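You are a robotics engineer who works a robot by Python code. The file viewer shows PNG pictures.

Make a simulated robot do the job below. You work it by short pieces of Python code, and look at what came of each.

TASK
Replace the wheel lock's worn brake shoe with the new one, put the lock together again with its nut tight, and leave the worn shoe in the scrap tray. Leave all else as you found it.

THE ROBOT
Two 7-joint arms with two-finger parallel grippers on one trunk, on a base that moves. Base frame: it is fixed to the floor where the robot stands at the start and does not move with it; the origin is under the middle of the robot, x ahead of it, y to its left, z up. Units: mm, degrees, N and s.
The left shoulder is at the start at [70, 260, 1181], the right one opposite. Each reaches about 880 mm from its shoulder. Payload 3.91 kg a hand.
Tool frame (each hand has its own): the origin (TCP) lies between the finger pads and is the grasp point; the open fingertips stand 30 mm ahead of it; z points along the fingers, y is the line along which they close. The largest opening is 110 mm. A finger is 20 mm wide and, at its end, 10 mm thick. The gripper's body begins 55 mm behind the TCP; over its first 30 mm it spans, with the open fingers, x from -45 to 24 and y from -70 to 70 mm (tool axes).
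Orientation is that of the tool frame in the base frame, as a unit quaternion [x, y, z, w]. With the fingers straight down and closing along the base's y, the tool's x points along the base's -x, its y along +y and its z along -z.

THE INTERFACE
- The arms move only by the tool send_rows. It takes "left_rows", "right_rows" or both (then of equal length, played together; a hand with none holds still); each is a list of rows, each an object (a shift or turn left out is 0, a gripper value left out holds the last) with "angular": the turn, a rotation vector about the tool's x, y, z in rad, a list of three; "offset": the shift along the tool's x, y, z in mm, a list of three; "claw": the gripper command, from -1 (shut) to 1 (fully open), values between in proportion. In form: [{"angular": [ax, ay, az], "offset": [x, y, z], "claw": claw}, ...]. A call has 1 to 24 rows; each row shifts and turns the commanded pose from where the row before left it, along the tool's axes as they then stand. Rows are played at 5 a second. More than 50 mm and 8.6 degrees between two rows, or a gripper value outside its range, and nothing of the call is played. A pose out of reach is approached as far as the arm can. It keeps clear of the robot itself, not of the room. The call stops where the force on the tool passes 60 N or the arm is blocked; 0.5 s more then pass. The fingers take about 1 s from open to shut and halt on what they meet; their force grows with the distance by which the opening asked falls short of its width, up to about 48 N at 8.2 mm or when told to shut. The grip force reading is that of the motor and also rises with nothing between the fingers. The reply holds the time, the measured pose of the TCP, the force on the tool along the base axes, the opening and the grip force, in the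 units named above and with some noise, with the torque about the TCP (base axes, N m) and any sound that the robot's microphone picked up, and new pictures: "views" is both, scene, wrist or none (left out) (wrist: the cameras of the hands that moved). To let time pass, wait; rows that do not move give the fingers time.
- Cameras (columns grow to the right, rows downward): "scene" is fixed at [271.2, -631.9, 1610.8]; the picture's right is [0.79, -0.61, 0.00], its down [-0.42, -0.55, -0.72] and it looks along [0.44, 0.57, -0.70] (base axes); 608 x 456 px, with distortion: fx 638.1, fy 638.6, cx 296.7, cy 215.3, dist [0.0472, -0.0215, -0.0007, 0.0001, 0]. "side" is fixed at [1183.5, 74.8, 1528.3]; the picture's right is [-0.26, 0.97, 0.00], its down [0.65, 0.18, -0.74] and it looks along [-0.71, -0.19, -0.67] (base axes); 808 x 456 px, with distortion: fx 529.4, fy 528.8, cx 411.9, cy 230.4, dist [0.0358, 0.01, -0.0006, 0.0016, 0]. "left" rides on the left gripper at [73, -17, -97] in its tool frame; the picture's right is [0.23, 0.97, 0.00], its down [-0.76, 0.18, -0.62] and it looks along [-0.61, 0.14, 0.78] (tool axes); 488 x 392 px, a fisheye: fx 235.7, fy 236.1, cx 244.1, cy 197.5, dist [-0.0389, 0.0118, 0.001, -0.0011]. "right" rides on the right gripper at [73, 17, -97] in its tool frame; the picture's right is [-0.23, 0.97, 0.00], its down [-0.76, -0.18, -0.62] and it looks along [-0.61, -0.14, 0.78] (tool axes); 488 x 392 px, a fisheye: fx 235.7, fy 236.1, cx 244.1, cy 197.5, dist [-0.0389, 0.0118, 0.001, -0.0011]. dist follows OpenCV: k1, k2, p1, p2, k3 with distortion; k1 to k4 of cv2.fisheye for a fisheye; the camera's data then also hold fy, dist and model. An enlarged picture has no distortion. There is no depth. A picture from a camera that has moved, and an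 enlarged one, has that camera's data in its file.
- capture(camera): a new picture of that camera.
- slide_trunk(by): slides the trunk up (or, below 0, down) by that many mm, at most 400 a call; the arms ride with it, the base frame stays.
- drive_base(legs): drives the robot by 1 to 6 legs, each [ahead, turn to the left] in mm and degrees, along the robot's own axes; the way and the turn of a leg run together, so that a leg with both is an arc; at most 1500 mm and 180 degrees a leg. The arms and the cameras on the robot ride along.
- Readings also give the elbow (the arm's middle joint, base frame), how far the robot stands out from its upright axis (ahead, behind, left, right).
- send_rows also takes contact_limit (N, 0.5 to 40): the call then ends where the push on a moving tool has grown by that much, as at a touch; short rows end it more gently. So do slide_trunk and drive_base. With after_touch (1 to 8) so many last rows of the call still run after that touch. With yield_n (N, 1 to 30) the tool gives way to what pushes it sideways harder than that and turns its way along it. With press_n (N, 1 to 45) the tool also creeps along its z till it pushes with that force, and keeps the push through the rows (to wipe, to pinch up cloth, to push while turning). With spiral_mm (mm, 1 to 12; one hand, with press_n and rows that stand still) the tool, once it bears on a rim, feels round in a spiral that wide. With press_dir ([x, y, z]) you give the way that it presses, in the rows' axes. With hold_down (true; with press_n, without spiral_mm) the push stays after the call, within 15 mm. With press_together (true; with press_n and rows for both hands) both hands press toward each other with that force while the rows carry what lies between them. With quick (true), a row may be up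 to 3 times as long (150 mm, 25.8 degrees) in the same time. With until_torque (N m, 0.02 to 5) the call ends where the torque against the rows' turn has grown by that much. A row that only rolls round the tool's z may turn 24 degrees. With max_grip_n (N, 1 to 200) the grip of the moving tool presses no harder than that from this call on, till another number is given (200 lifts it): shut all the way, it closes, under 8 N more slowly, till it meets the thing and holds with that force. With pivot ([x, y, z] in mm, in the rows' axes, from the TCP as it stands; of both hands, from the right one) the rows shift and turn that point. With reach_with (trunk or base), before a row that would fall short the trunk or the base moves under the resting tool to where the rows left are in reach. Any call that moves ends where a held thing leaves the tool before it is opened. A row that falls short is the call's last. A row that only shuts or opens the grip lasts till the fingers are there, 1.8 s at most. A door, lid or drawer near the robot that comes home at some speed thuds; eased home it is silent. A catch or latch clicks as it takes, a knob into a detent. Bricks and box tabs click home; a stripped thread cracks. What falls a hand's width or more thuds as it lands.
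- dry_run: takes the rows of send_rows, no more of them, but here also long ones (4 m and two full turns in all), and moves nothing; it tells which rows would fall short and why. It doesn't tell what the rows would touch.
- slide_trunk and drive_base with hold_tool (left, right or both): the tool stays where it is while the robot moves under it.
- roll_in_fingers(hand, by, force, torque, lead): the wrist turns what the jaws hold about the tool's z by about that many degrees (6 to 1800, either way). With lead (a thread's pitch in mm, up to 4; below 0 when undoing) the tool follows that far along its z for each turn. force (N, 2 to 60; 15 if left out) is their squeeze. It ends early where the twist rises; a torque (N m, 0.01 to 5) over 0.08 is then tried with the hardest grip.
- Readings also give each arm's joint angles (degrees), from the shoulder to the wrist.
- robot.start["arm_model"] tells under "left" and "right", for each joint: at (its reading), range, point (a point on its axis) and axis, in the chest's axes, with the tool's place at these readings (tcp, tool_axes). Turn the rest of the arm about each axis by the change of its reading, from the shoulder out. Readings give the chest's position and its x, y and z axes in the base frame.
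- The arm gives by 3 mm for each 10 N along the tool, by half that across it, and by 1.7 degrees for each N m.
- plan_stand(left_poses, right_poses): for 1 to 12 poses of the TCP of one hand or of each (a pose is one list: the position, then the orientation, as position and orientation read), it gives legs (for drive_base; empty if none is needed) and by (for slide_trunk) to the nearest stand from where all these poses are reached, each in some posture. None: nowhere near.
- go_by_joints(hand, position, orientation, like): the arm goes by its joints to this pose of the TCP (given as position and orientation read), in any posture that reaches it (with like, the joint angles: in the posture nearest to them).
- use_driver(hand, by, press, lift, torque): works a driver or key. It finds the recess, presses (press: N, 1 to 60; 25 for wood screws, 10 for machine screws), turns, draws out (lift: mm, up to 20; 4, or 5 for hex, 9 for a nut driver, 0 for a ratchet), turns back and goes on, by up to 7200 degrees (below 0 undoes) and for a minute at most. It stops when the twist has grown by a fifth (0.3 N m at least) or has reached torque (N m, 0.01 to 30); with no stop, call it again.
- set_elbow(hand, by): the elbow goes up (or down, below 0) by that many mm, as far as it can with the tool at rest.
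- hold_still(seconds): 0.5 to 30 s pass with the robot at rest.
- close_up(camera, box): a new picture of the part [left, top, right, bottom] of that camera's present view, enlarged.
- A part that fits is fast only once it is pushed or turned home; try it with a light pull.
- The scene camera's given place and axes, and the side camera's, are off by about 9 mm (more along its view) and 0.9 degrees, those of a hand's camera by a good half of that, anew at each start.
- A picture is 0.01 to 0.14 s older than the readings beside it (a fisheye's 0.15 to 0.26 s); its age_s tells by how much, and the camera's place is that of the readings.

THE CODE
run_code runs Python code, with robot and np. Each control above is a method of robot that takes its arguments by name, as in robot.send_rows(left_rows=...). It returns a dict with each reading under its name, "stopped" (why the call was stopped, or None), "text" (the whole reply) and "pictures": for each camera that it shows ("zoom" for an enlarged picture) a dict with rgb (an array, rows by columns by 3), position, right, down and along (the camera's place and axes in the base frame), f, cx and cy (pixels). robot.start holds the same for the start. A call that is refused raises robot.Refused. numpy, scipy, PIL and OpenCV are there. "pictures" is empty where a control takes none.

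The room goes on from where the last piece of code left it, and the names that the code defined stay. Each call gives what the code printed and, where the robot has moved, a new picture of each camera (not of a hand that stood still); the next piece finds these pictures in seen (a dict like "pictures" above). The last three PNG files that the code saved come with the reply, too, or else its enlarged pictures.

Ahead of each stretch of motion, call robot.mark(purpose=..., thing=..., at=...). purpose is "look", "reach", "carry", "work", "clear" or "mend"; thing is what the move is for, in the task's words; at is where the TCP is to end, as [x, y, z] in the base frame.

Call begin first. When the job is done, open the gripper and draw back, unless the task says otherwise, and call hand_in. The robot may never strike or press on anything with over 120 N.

Request:
begin()

```text
The code runs in /workdir/runs/start0.
clock: 0.0
left_position: [316.7, -17.4, 1144.5]
left_orientation: [0.0, 1.0, 0.0, 0.0]
left_wrist_force: [-0.5, 0.3, 0.2]
left_ft_torque: [0.0, -0.01, 0.0]
left_gripper_width: 110.1
left_grasp_force: 0.0
left_joint angles: [132.6, 0.2, -86.1, 118.0, -69.7, 38.5, -143.4]
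left_elbow: [349.9, 231.4, 1441.6]
right_position: [352.4, -451.3, 1117.1]
right_orientation: [-0.001, 1.0, 0.0, 0.0]
right_wrist_force: [0.6, 0.0, 0.5]
right_ft_torque: [0.0, 0.02, 0.01]
right_gripper_width: 110.1
right_grasp_force: 0.1
right_joint angles: [-5.8, 129.9, 15.0, 127.0, -68.2, 34.7, 141.4]
right_elbow: [128.5, -544.9, 1425.8]
trunk travel left (down, up): [-691.0, 249.0]
robot x, y, heading: [-2.5, -4.1, 0.1]
stands out: [429.0, 284.0, 323.0, 629.0]
chest position: [0.9, 0.1, 1181.3]
chest axes: [[1.0, 0.0, -0.0001], [0.0, 1.0, 0.0002], [0.0001, -0.0002, 1.0]]
at 0 s; pictures: scene, right, left, side
```

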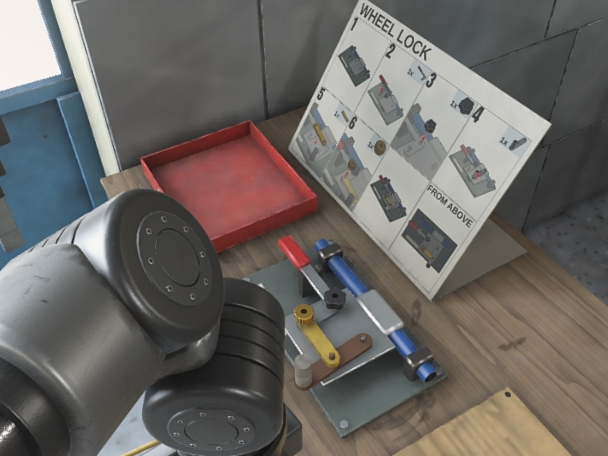

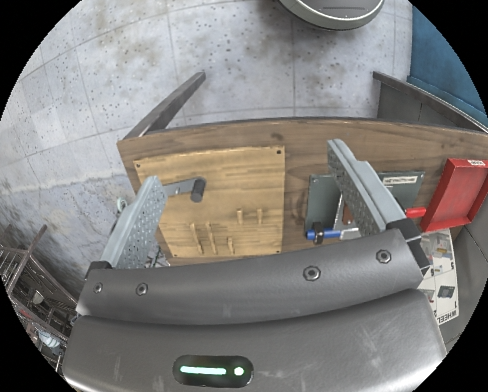

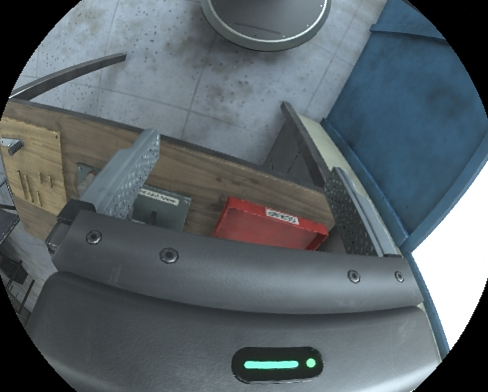

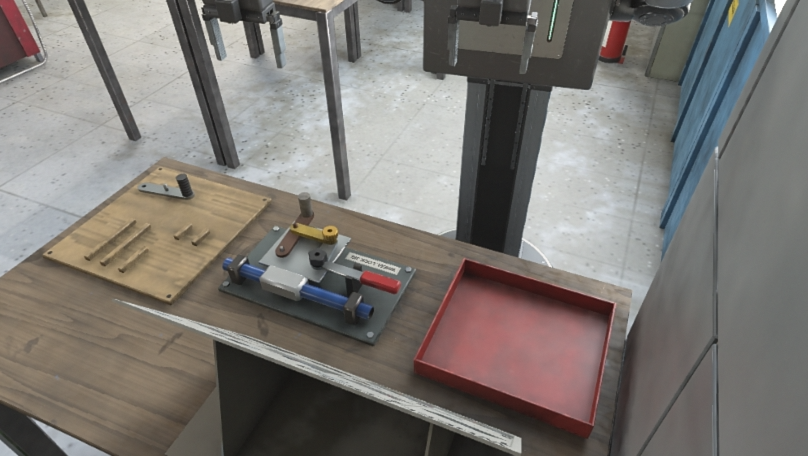

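```python
from PIL import Image
import cv2
def save(p,name,scale=1):
    im=Image.fromarray(p['rgb'] if isinstance(p,dict) else p)
    if scale!=1: im=im.resize((int(im.width*scale),int(im.height*scale)),Image.LANCZOS)
    im.save(name)
r=robot.close_up(camera='scene',box=[285,0,555,300])
print(r['text']); p=r['pictures']['zoom']; print({k:v for k,v in p.items() if k!='rgb'},p['rgb'].shape)
save(p,'a.png')
r=robot.close_up(camera='scene',box=[250,220,460,440]);save(r['pictures']['zoom'],'b.png')
r=robot.close_up(camera='side',box=[210,180,430,350]);save(r['pictures']['zoom'],'c.png')
print(robot.start.keys())
```

```text
1.52 times; it has an f, cx and cy of its own
{'position': array([ 271.2, -631.9, 1610.8]), 'right': array([ 0.7944, -0.6074,  0.    ]), 'down': array([-0.4233, -0.5536, -0.7171]), 'along': array([ 0.4356,  0.5697, -0.6969]), 'f': 971.3, 'cx': 117.7, 'cy': 325.5, 'age_s': 0.132} (454, 608, 3)
dict_keys(['stopped', 'text', 'clock', 'left_position', 'left_orientation', 'left_wrist_force', 'left_ft_torque', 'left_gripper_width', 'left_grasp_force', 'left_joint angles', 'left_elbow', 'right_position', 'right_orientation', 'right_wrist_force', 'right_ft_torque', 'right_gripper_width', 'right_grasp_force', 'right_joint angles', 'right_elbow', 'trunk travel left (down, up)', 'robot x, y, heading', 'stands out', 'chest position', 'chest axes', 'pictures', 'arm_model'])
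at 0 s; pictures: a.png, b.png, c.png
```

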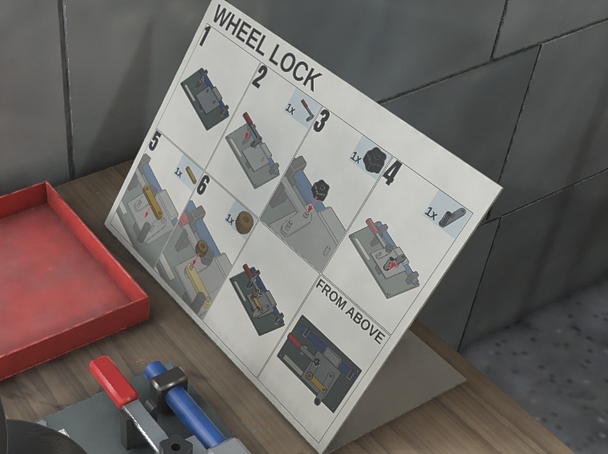

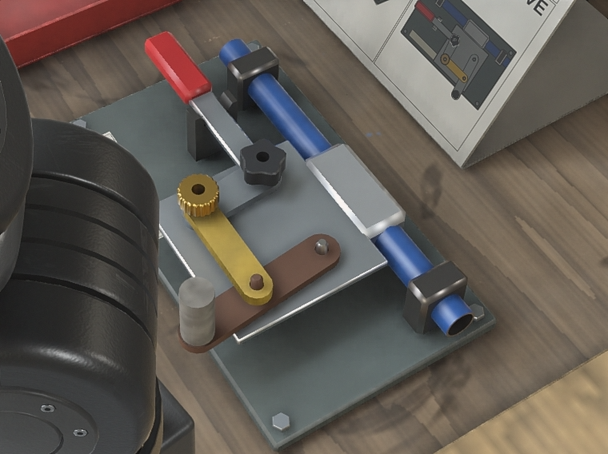

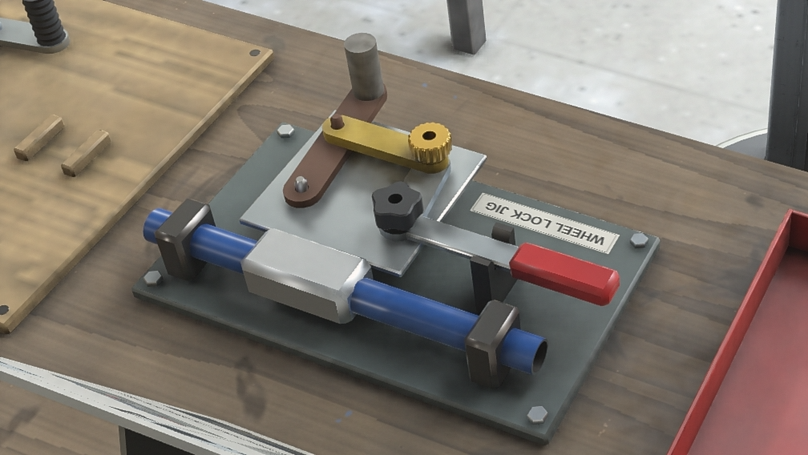

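```python
def zoom(cam,box,name=None,scale=1):
    r=robot.close_up(camera=cam,box=box); p=r['pictures']['zoom']
    if name: save(p,name,scale)
    return p
z1=zoom('scene',[295,80,405,215],'a.png',2)
z2=zoom('scene',[430,100,540,210],'b.png',2)
z3=zoom('scene',[360,170,480,280],'c.png',2)
```

```text
at 0 s; pictures: a.png, b.png, c.png
```

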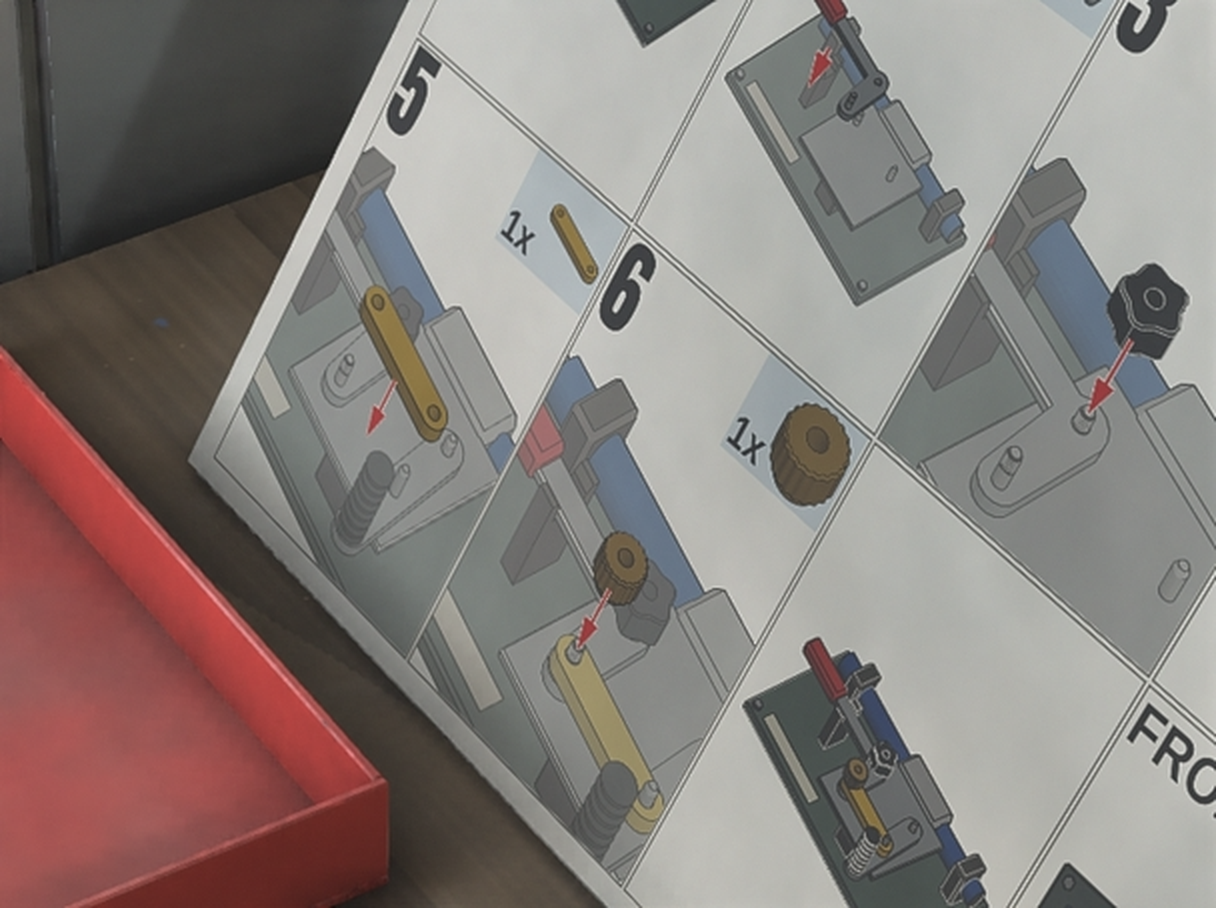

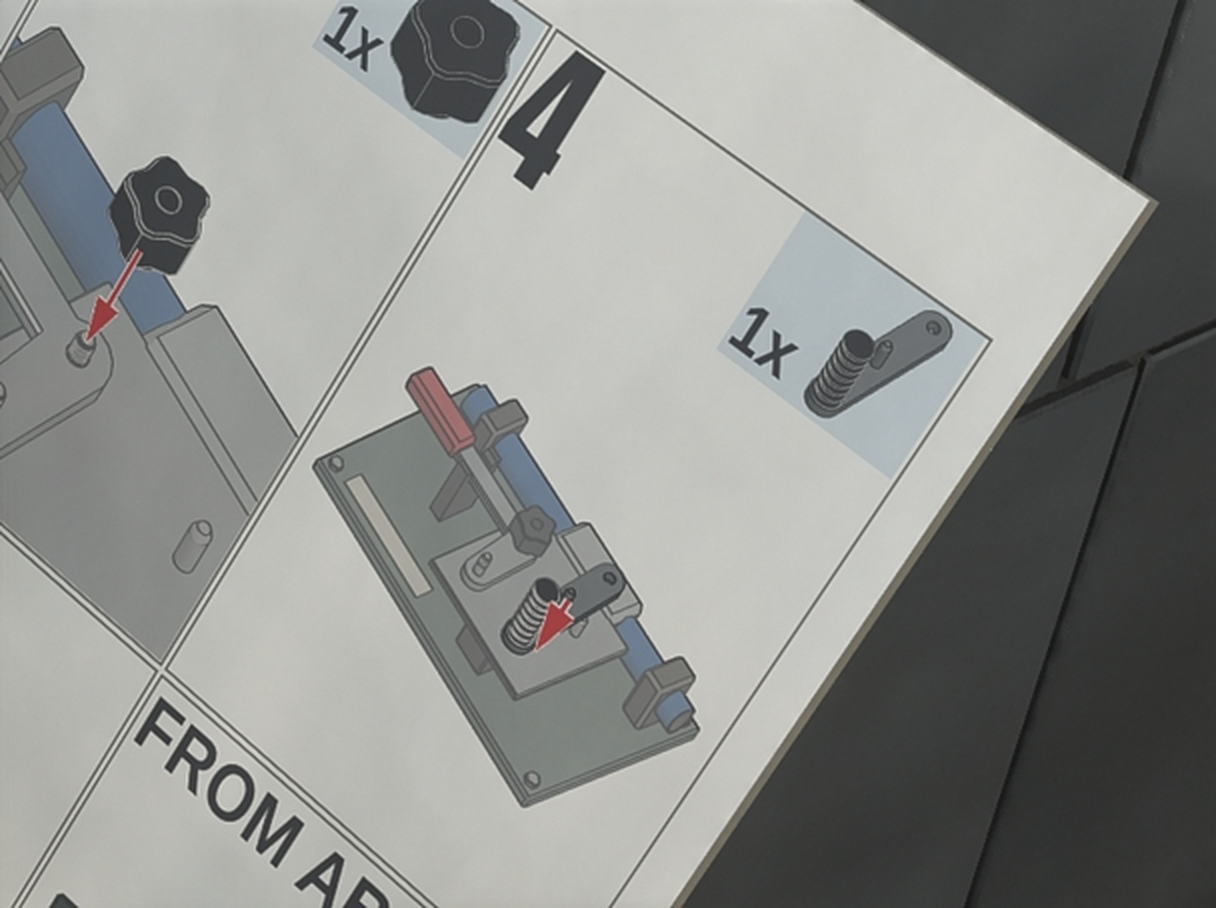

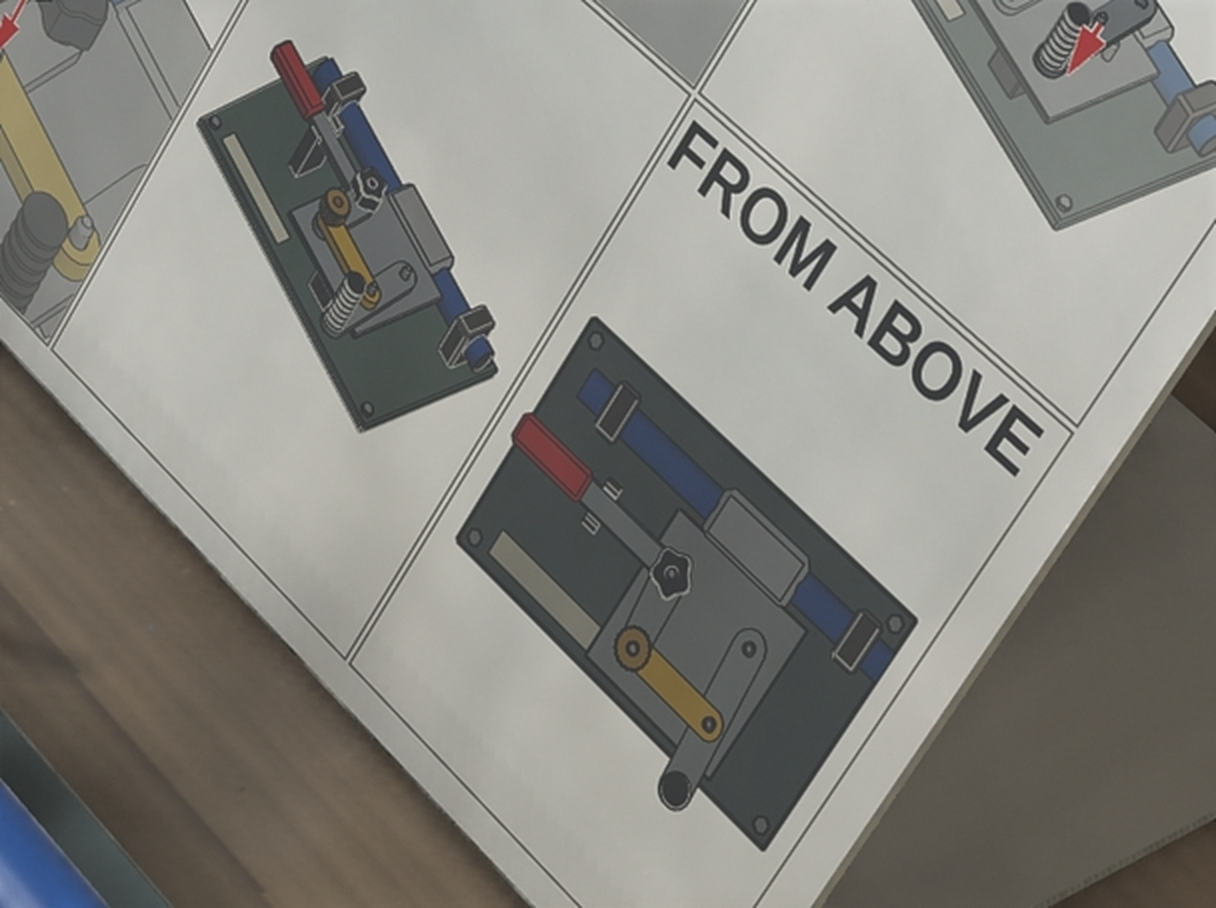

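```python
zA=zoom('scene',[280,290,390,400],'a.png',2)
zB=zoom('side',[260,185,360,275],'b.png',2)
zC=zoom('side',[70,160,230,285],'c.png',2)
for z in (zA,zB,zC): print({k:v for k,v in z.items() if k!='rgb'})
print(robot.start['arm_model'])
```

```text
{'position': array([ 271.2, -631.9, 1610.8]), 'right': array([ 0.7944, -0.6074,  0.    ]), 'down': array([-0.4233, -0.5536, -0.7171]), 'along': array([ 0.4356,  0.5697, -0.6969]), 'f': 2651.0, 'cx': 145.1, 'cy': -310.0, 'age_s': 0.132}
{'position': array([1183.5,   74.8, 1528.3]), 'right': array([-0.2617,  0.9651,  0.    ]), 'down': array([ 0.6494,  0.1761, -0.7398]), 'along': array([-0.714 , -0.1936, -0.6729]), 'f': 2675.8, 'cx': 918.2, 'cy': 229.4, 'age_s': 0.125}
{'position': array([1183.5,   74.8, 1528.3]), 'right': array([-0.2617,  0.9651,  0.    ]), 'down': array([ 0.6494,  0.1761, -0.7398]), 'along': array([-0.714 , -0.1936, -0.6729]), 'f': 1934.2, 'cx': 1351.5, 'cy': 256.2, 'age_s': 0.125}
{'left': {'at': [132.62, 0.18, -86.09, 117.99, -69.68, 38.49, -143.44], 'range': [[-66.0, 170.0], [-23.0, 147.0], [-147.0, 147.0], [2.0, 144.0], [-84.0, 84.0], [-115.0, 115.0], [-172.0, 172.0]], 'point': [[69.9, 188.0, 0.0], [69.9, 260.4, 0.0], [153.4, 260.8, 76.9], [346.9, 230.7, 257.9], [277.3, 11.5, 214.2], [316.1, -17.3, 153.5], [316.1, -17.3, 98.5]], 'axis': [[0.0, -1.0, 0.0002], [-0.6773, 0.0002, 0.7357], [-0.7357, -0.0032, -0.6773], [0.6758, -0.0683, -0.7339], [-0.629, 0.4655, -0.6226], [0.5949, 0.8038, -0.0001], [-0.0003, 0.0003, 1.0]], 'slides': [False, False, False, False, False, False, False], 'tcp': [316.1, -17.3, -36.5], 'tool_axes': [[-1.0, -0.0009, -0.0003], [-0.0009, 1.0, -0.0003], [0.0003, -0.0003, -1.0]]}, 'right': {'at': [-5.84, 129.9, 14.96, 126.99, -68.2, 34.69, 141.41], 'range': [[-66.0, 170.0], [-23.0, 147.0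], [-147.0, 147.0], [2.0, 144.0], [-84.0, 84.0], [-115.0, 115.0], [-172.0, 172.0]], 'point': [[69.9, -187.5, 0.1], [69.9, -259.9, 0.1], [77.3, -347.0, 72.6], [124.9, -545.0, 244.8], [317.6, -423.1, 191.6], [352.1, -450.6, 127.8], [352.1, -450.6, 72.8]], 'axis': [[0.0, -1.0, 0.0002], [-0.9948, 0.0, 0.1016], [0.0651, -0.767, 0.6384], [-0.1815, 0.6199, 0.7634], [0.6425, -0.513, 0.5693], [0.6239, 0.7815, 0.0001], [0.0002, 0.0, -1.0]], 'slides': [False, False, False, False, False, False, False], 'tcp': [352.2, -450.6, -62.2], 'tool_axes': [[-1.0, 0.0002, -0.0002], [0.0002, 1.0, 0.0], [0.0002, 0.0, -1.0]]}}
at 0 s; pictures: a.png, b.png, c.png
```

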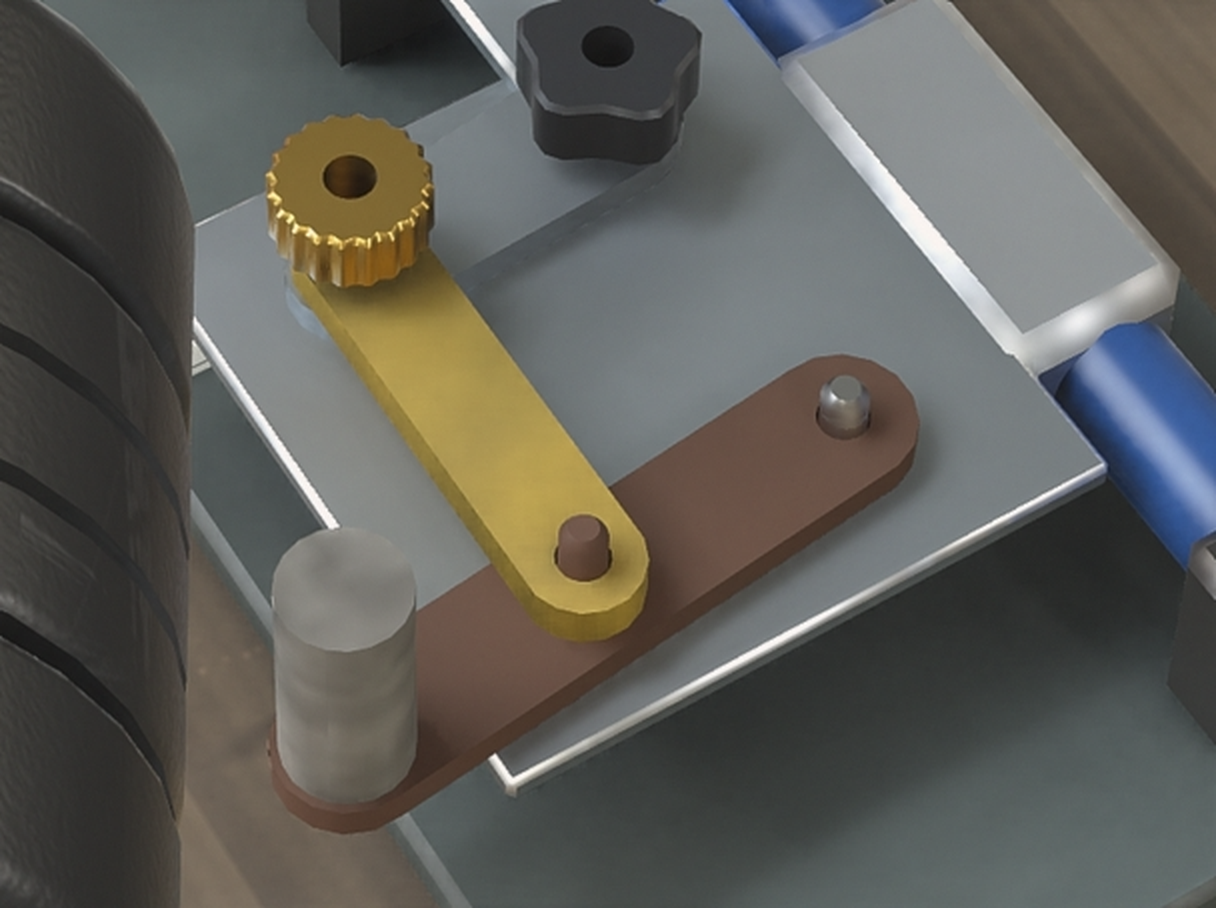

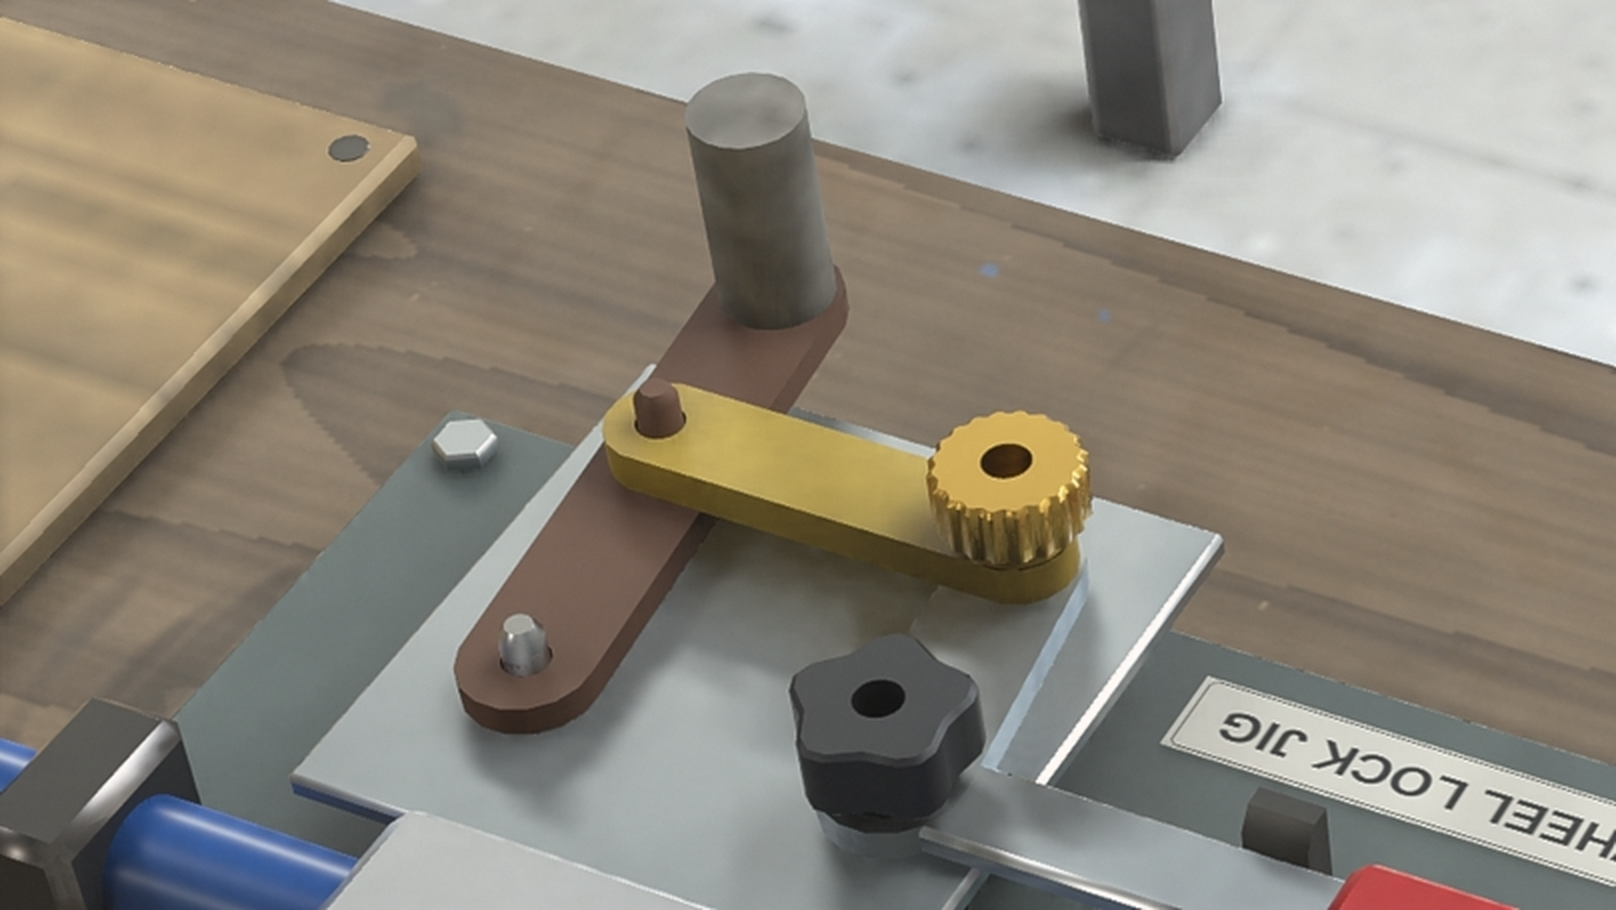

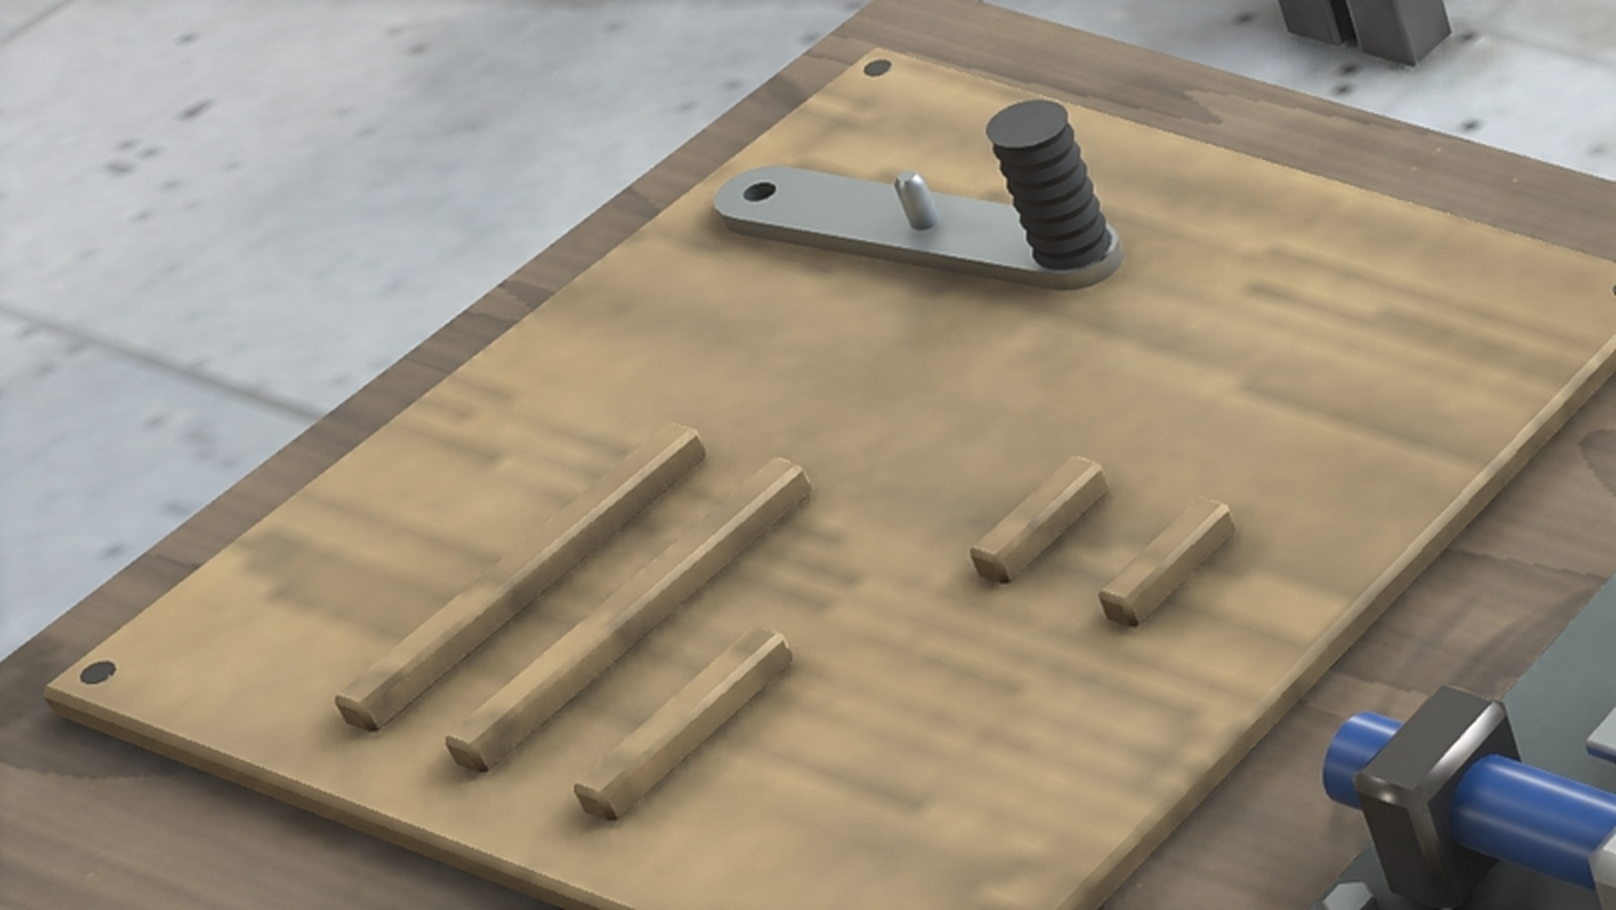

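```python
from scipy.spatial.transform import Rotation as Rot
from scipy.optimize import least_squares
np.set_printoptions(precision=2,suppress=True,linewidth=150)
def camR(p):
    M=np.array([p['right'],p['down'],p['along']],float).T
    u,s,vt=np.linalg.svd(M); return u@vt
def ray(p,uv,s=1):
    u=(uv[0]+.5)/s-.5; v=(uv[1]+.5)/s-.5
    d=camR(p)@np.array([(u-p['cx'])/p['f'],(v-p['cy'])/p['f'],1]); return np.array(p['position'],float),d/np.linalg.norm(d)
def tri(rays):
    A=sum(np.eye(3)-np.outer(d,d) for o,d in rays); b=sum((np.eye(3)-np.outer(d,d))@o for o,d in rays)
    X=np.linalg.solve(A,b); return X,[np.linalg.norm(np.cross(X-o,d)) for o,d in rays]
def onz(r,z): o,d=r; return o+d*(z-o[2])/d[2]
fa=dict(nut=(350,176),knob=(608,46),piv=(846,387),spin=(583,527),rub=(344,589))
fb=dict(nut=(1006,460),knob=(878,698),piv=(520,625),spin=(656,388),rub=(746,110))
for k in fa: print(k,tri([ray(zA,fa[k],2),ray(zB,fb[k],2)]))
zD=zoom('side',[190,0,310,80],'a.png',2)
zE=zoom('side',[430,0,550,85],'b.png',2)
print({k:v for k,v in robot.start['pictures']['right'].items() if k!='rgb'})
zF=zoom('right',[125,135,345,265],'c.png',3)
print({k:v for k,v in zF.items() if k!='rgb'})
```

```text
nut (array([ 590.74, -228.34,  935.26]), [np.float64(0.7152431463639751), np.float64(0.7152431463640937)])
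knob (array([ 642.94, -229.85,  929.8 ]), [np.float64(0.7224151075960105), np.float64(0.7224151075961591)])
piv (array([ 634.02, -298.32,  920.01]), [np.float64(1.3012252618108349), np.float64(1.3012252618109377)])
spin (array([ 581.68, -296.75,  927.32]), [np.float64(1.217580968371375), np.float64(1.217580968371306)])
rub (array([ 536.21, -296.35,  952.53]), [np.float64(1.0353012220912245), np.float64(1.035301222091344)])
{'position': array([ 279.9, -433.2, 1215.6]), 'right': array([0.23, 0.97, 0.  ]), 'down': array([ 0.76, -0.18,  0.62]), 'along': array([ 0.61, -0.14, -0.78]), 'f': 235.7, 'cx': 244.1, 'cy': 197.5, 'fy': 236.1, 'dist': array([-0.04,  0.01,  0.  , -0.  ]), 'model': 'fisheye', 'age_s': 0.258}
{'position': array([ 279.9, -433.2, 1215.6]), 'right': array([0.23, 0.97, 0.  ]), 'down': array([ 0.76, -0.18,  0.62]), 'along': array([ 0.61, -0.14, -0.78]), 'f': 462.5, 'cx': 267.8, 'cy': 237.9, 'age_s': 0.258}
at 0 s; pictures: a.png, b.png, c.png
```

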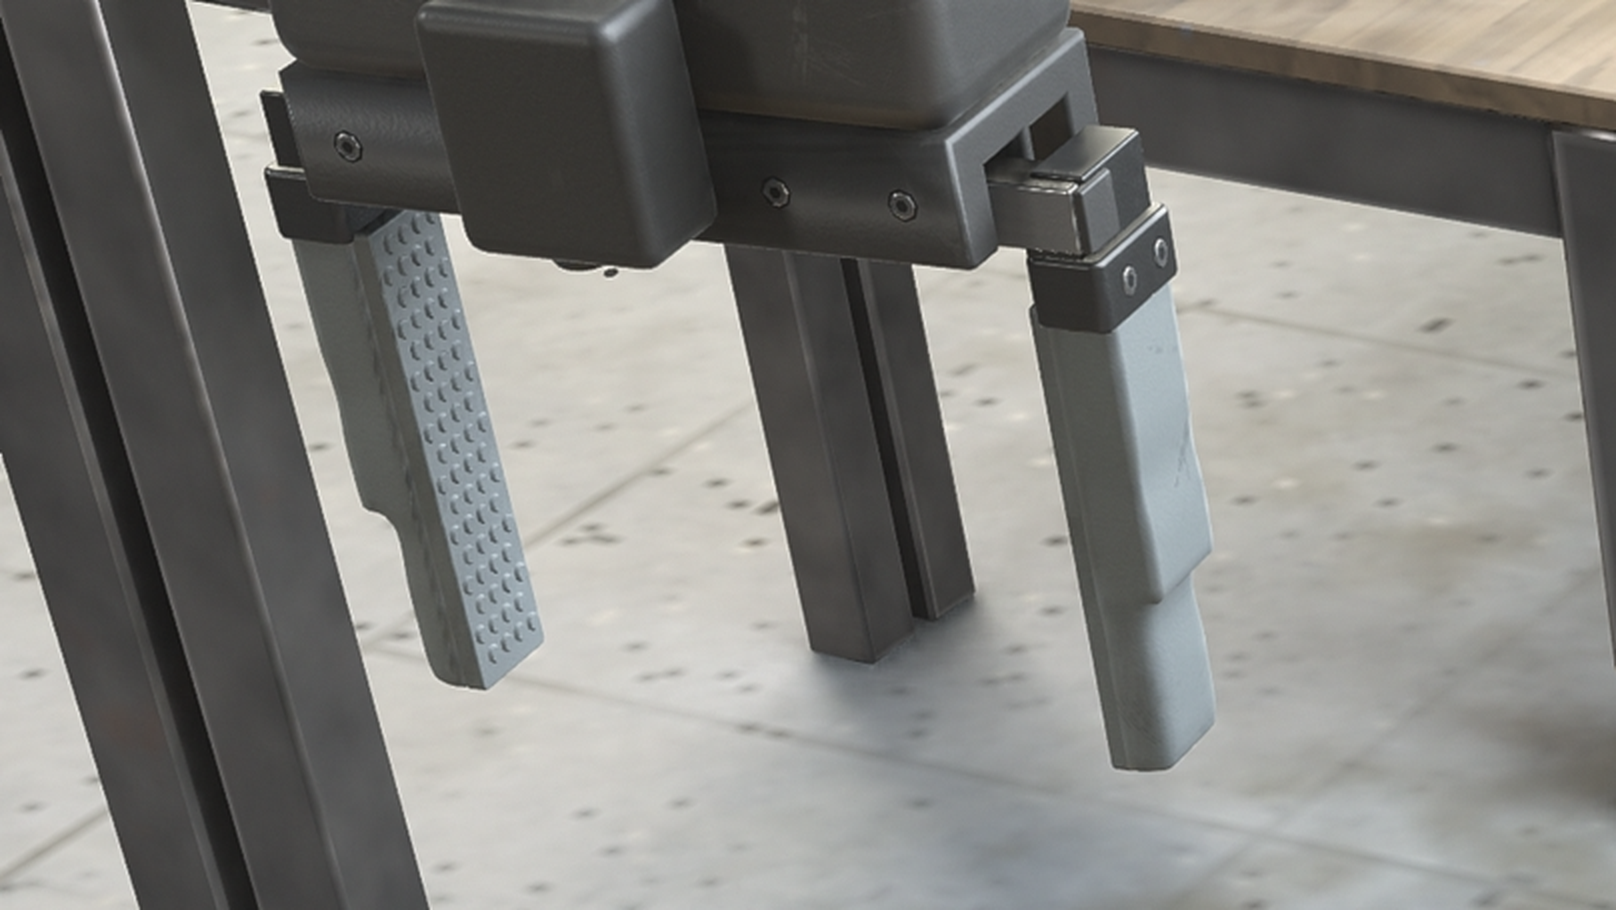

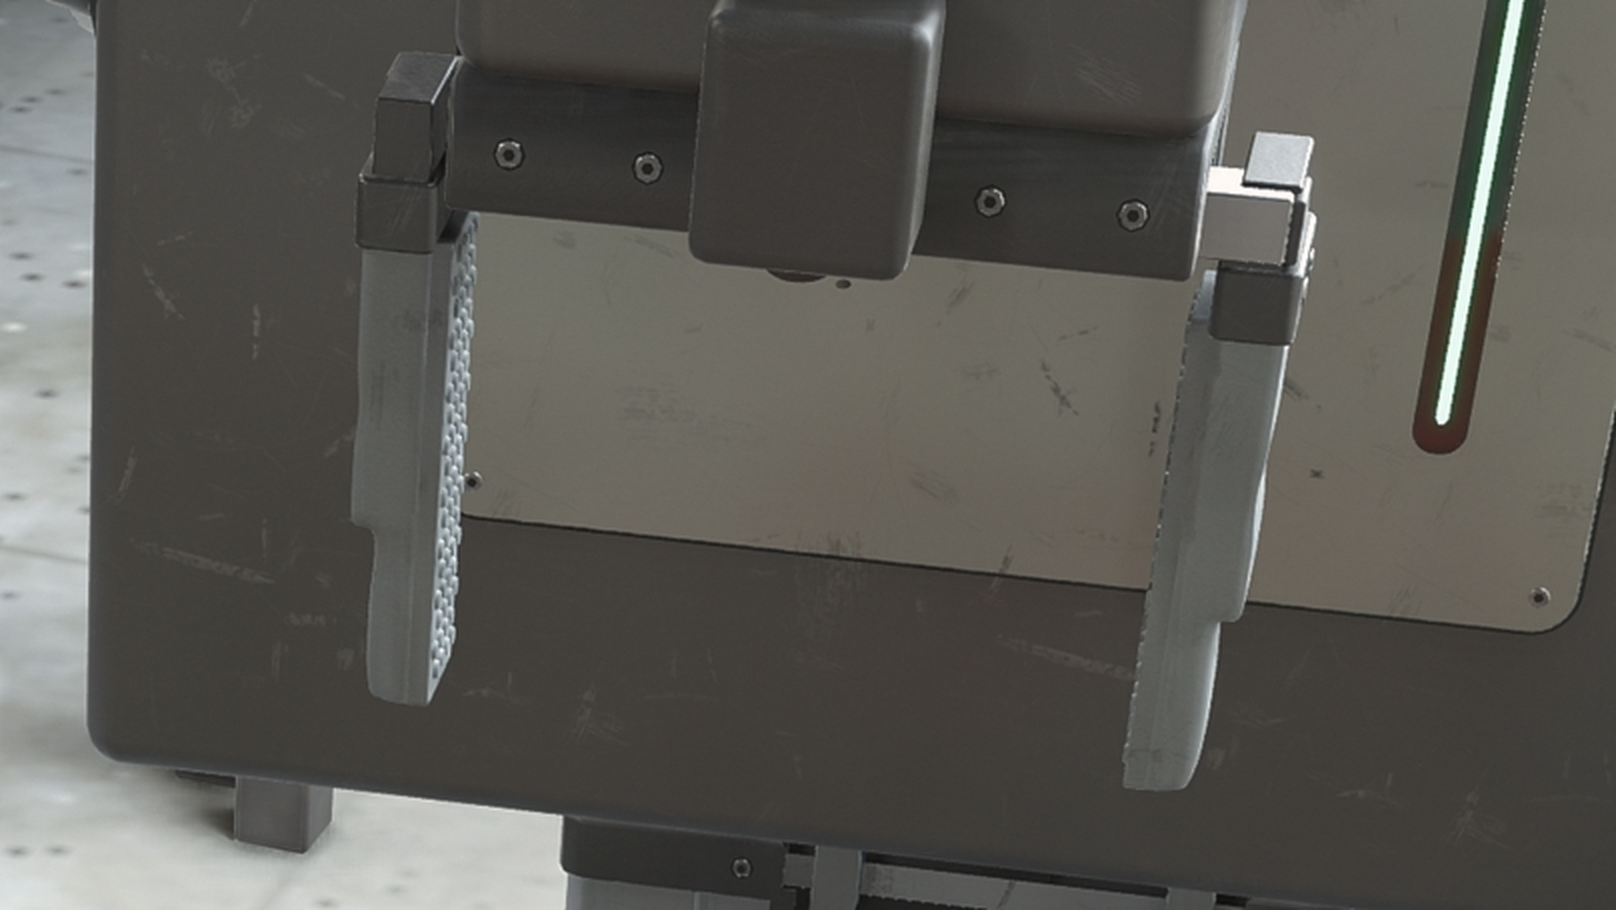

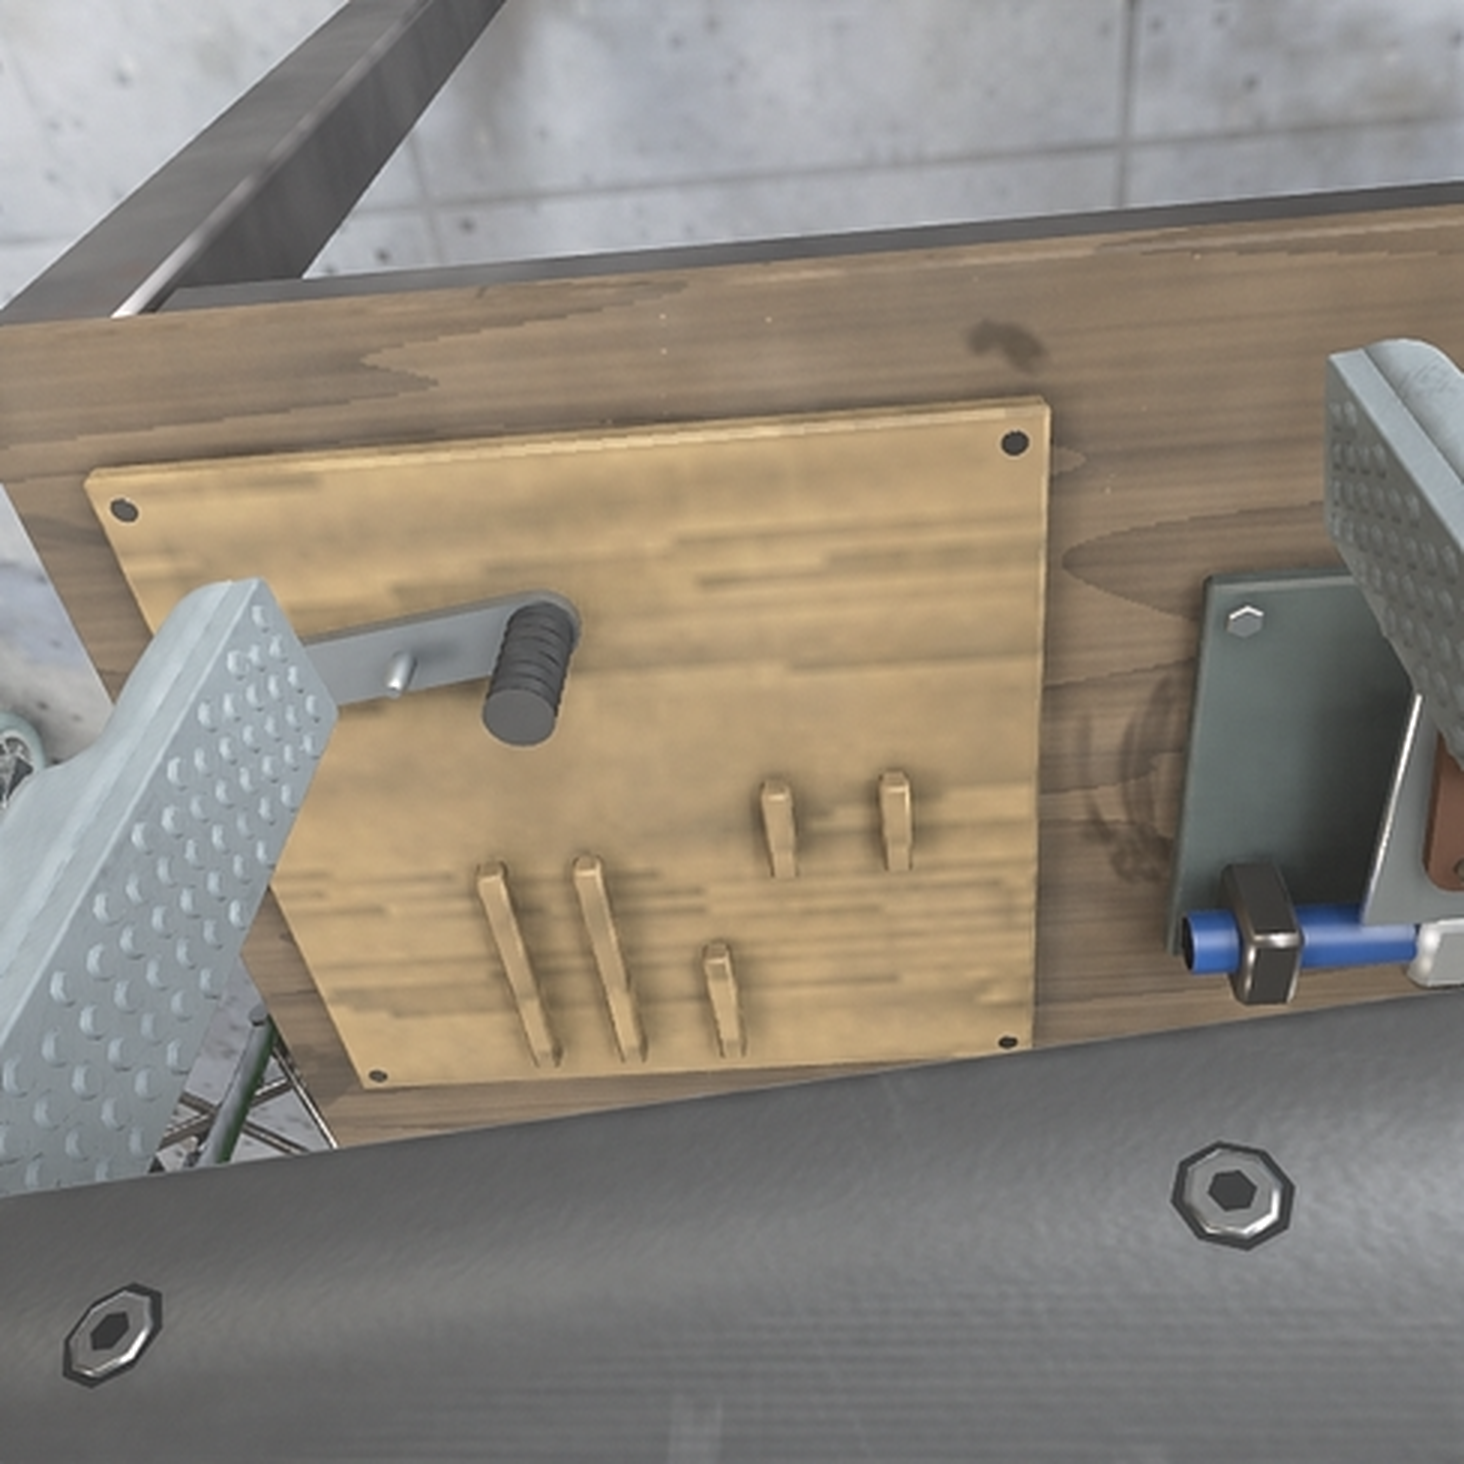

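```python
s=robot.start
print(s['right_position'],repr(s['right_orientation']),list(s['right_orientation']))
r=robot.capture(camera='scene'); print(r.keys()); print(r['text'])
zG=zoom('side',[200,200,430,355],'a.png',2)
zH=zoom('scene',[320,330,530,456],'b.png',2)
zI=zoom('left',[120,150,340,270],'c.png',3)
```

```text
[352.4, -451.3, 1117.1] [-0.001, 1.0, 0.0, 0.0] [-0.001, 1.0, 0.0, 0.0]
dict_keys(['stopped', 'text', 'taken', 'pictures'])
taken
at 0 s; pictures: a.png, b.png, c.png
```

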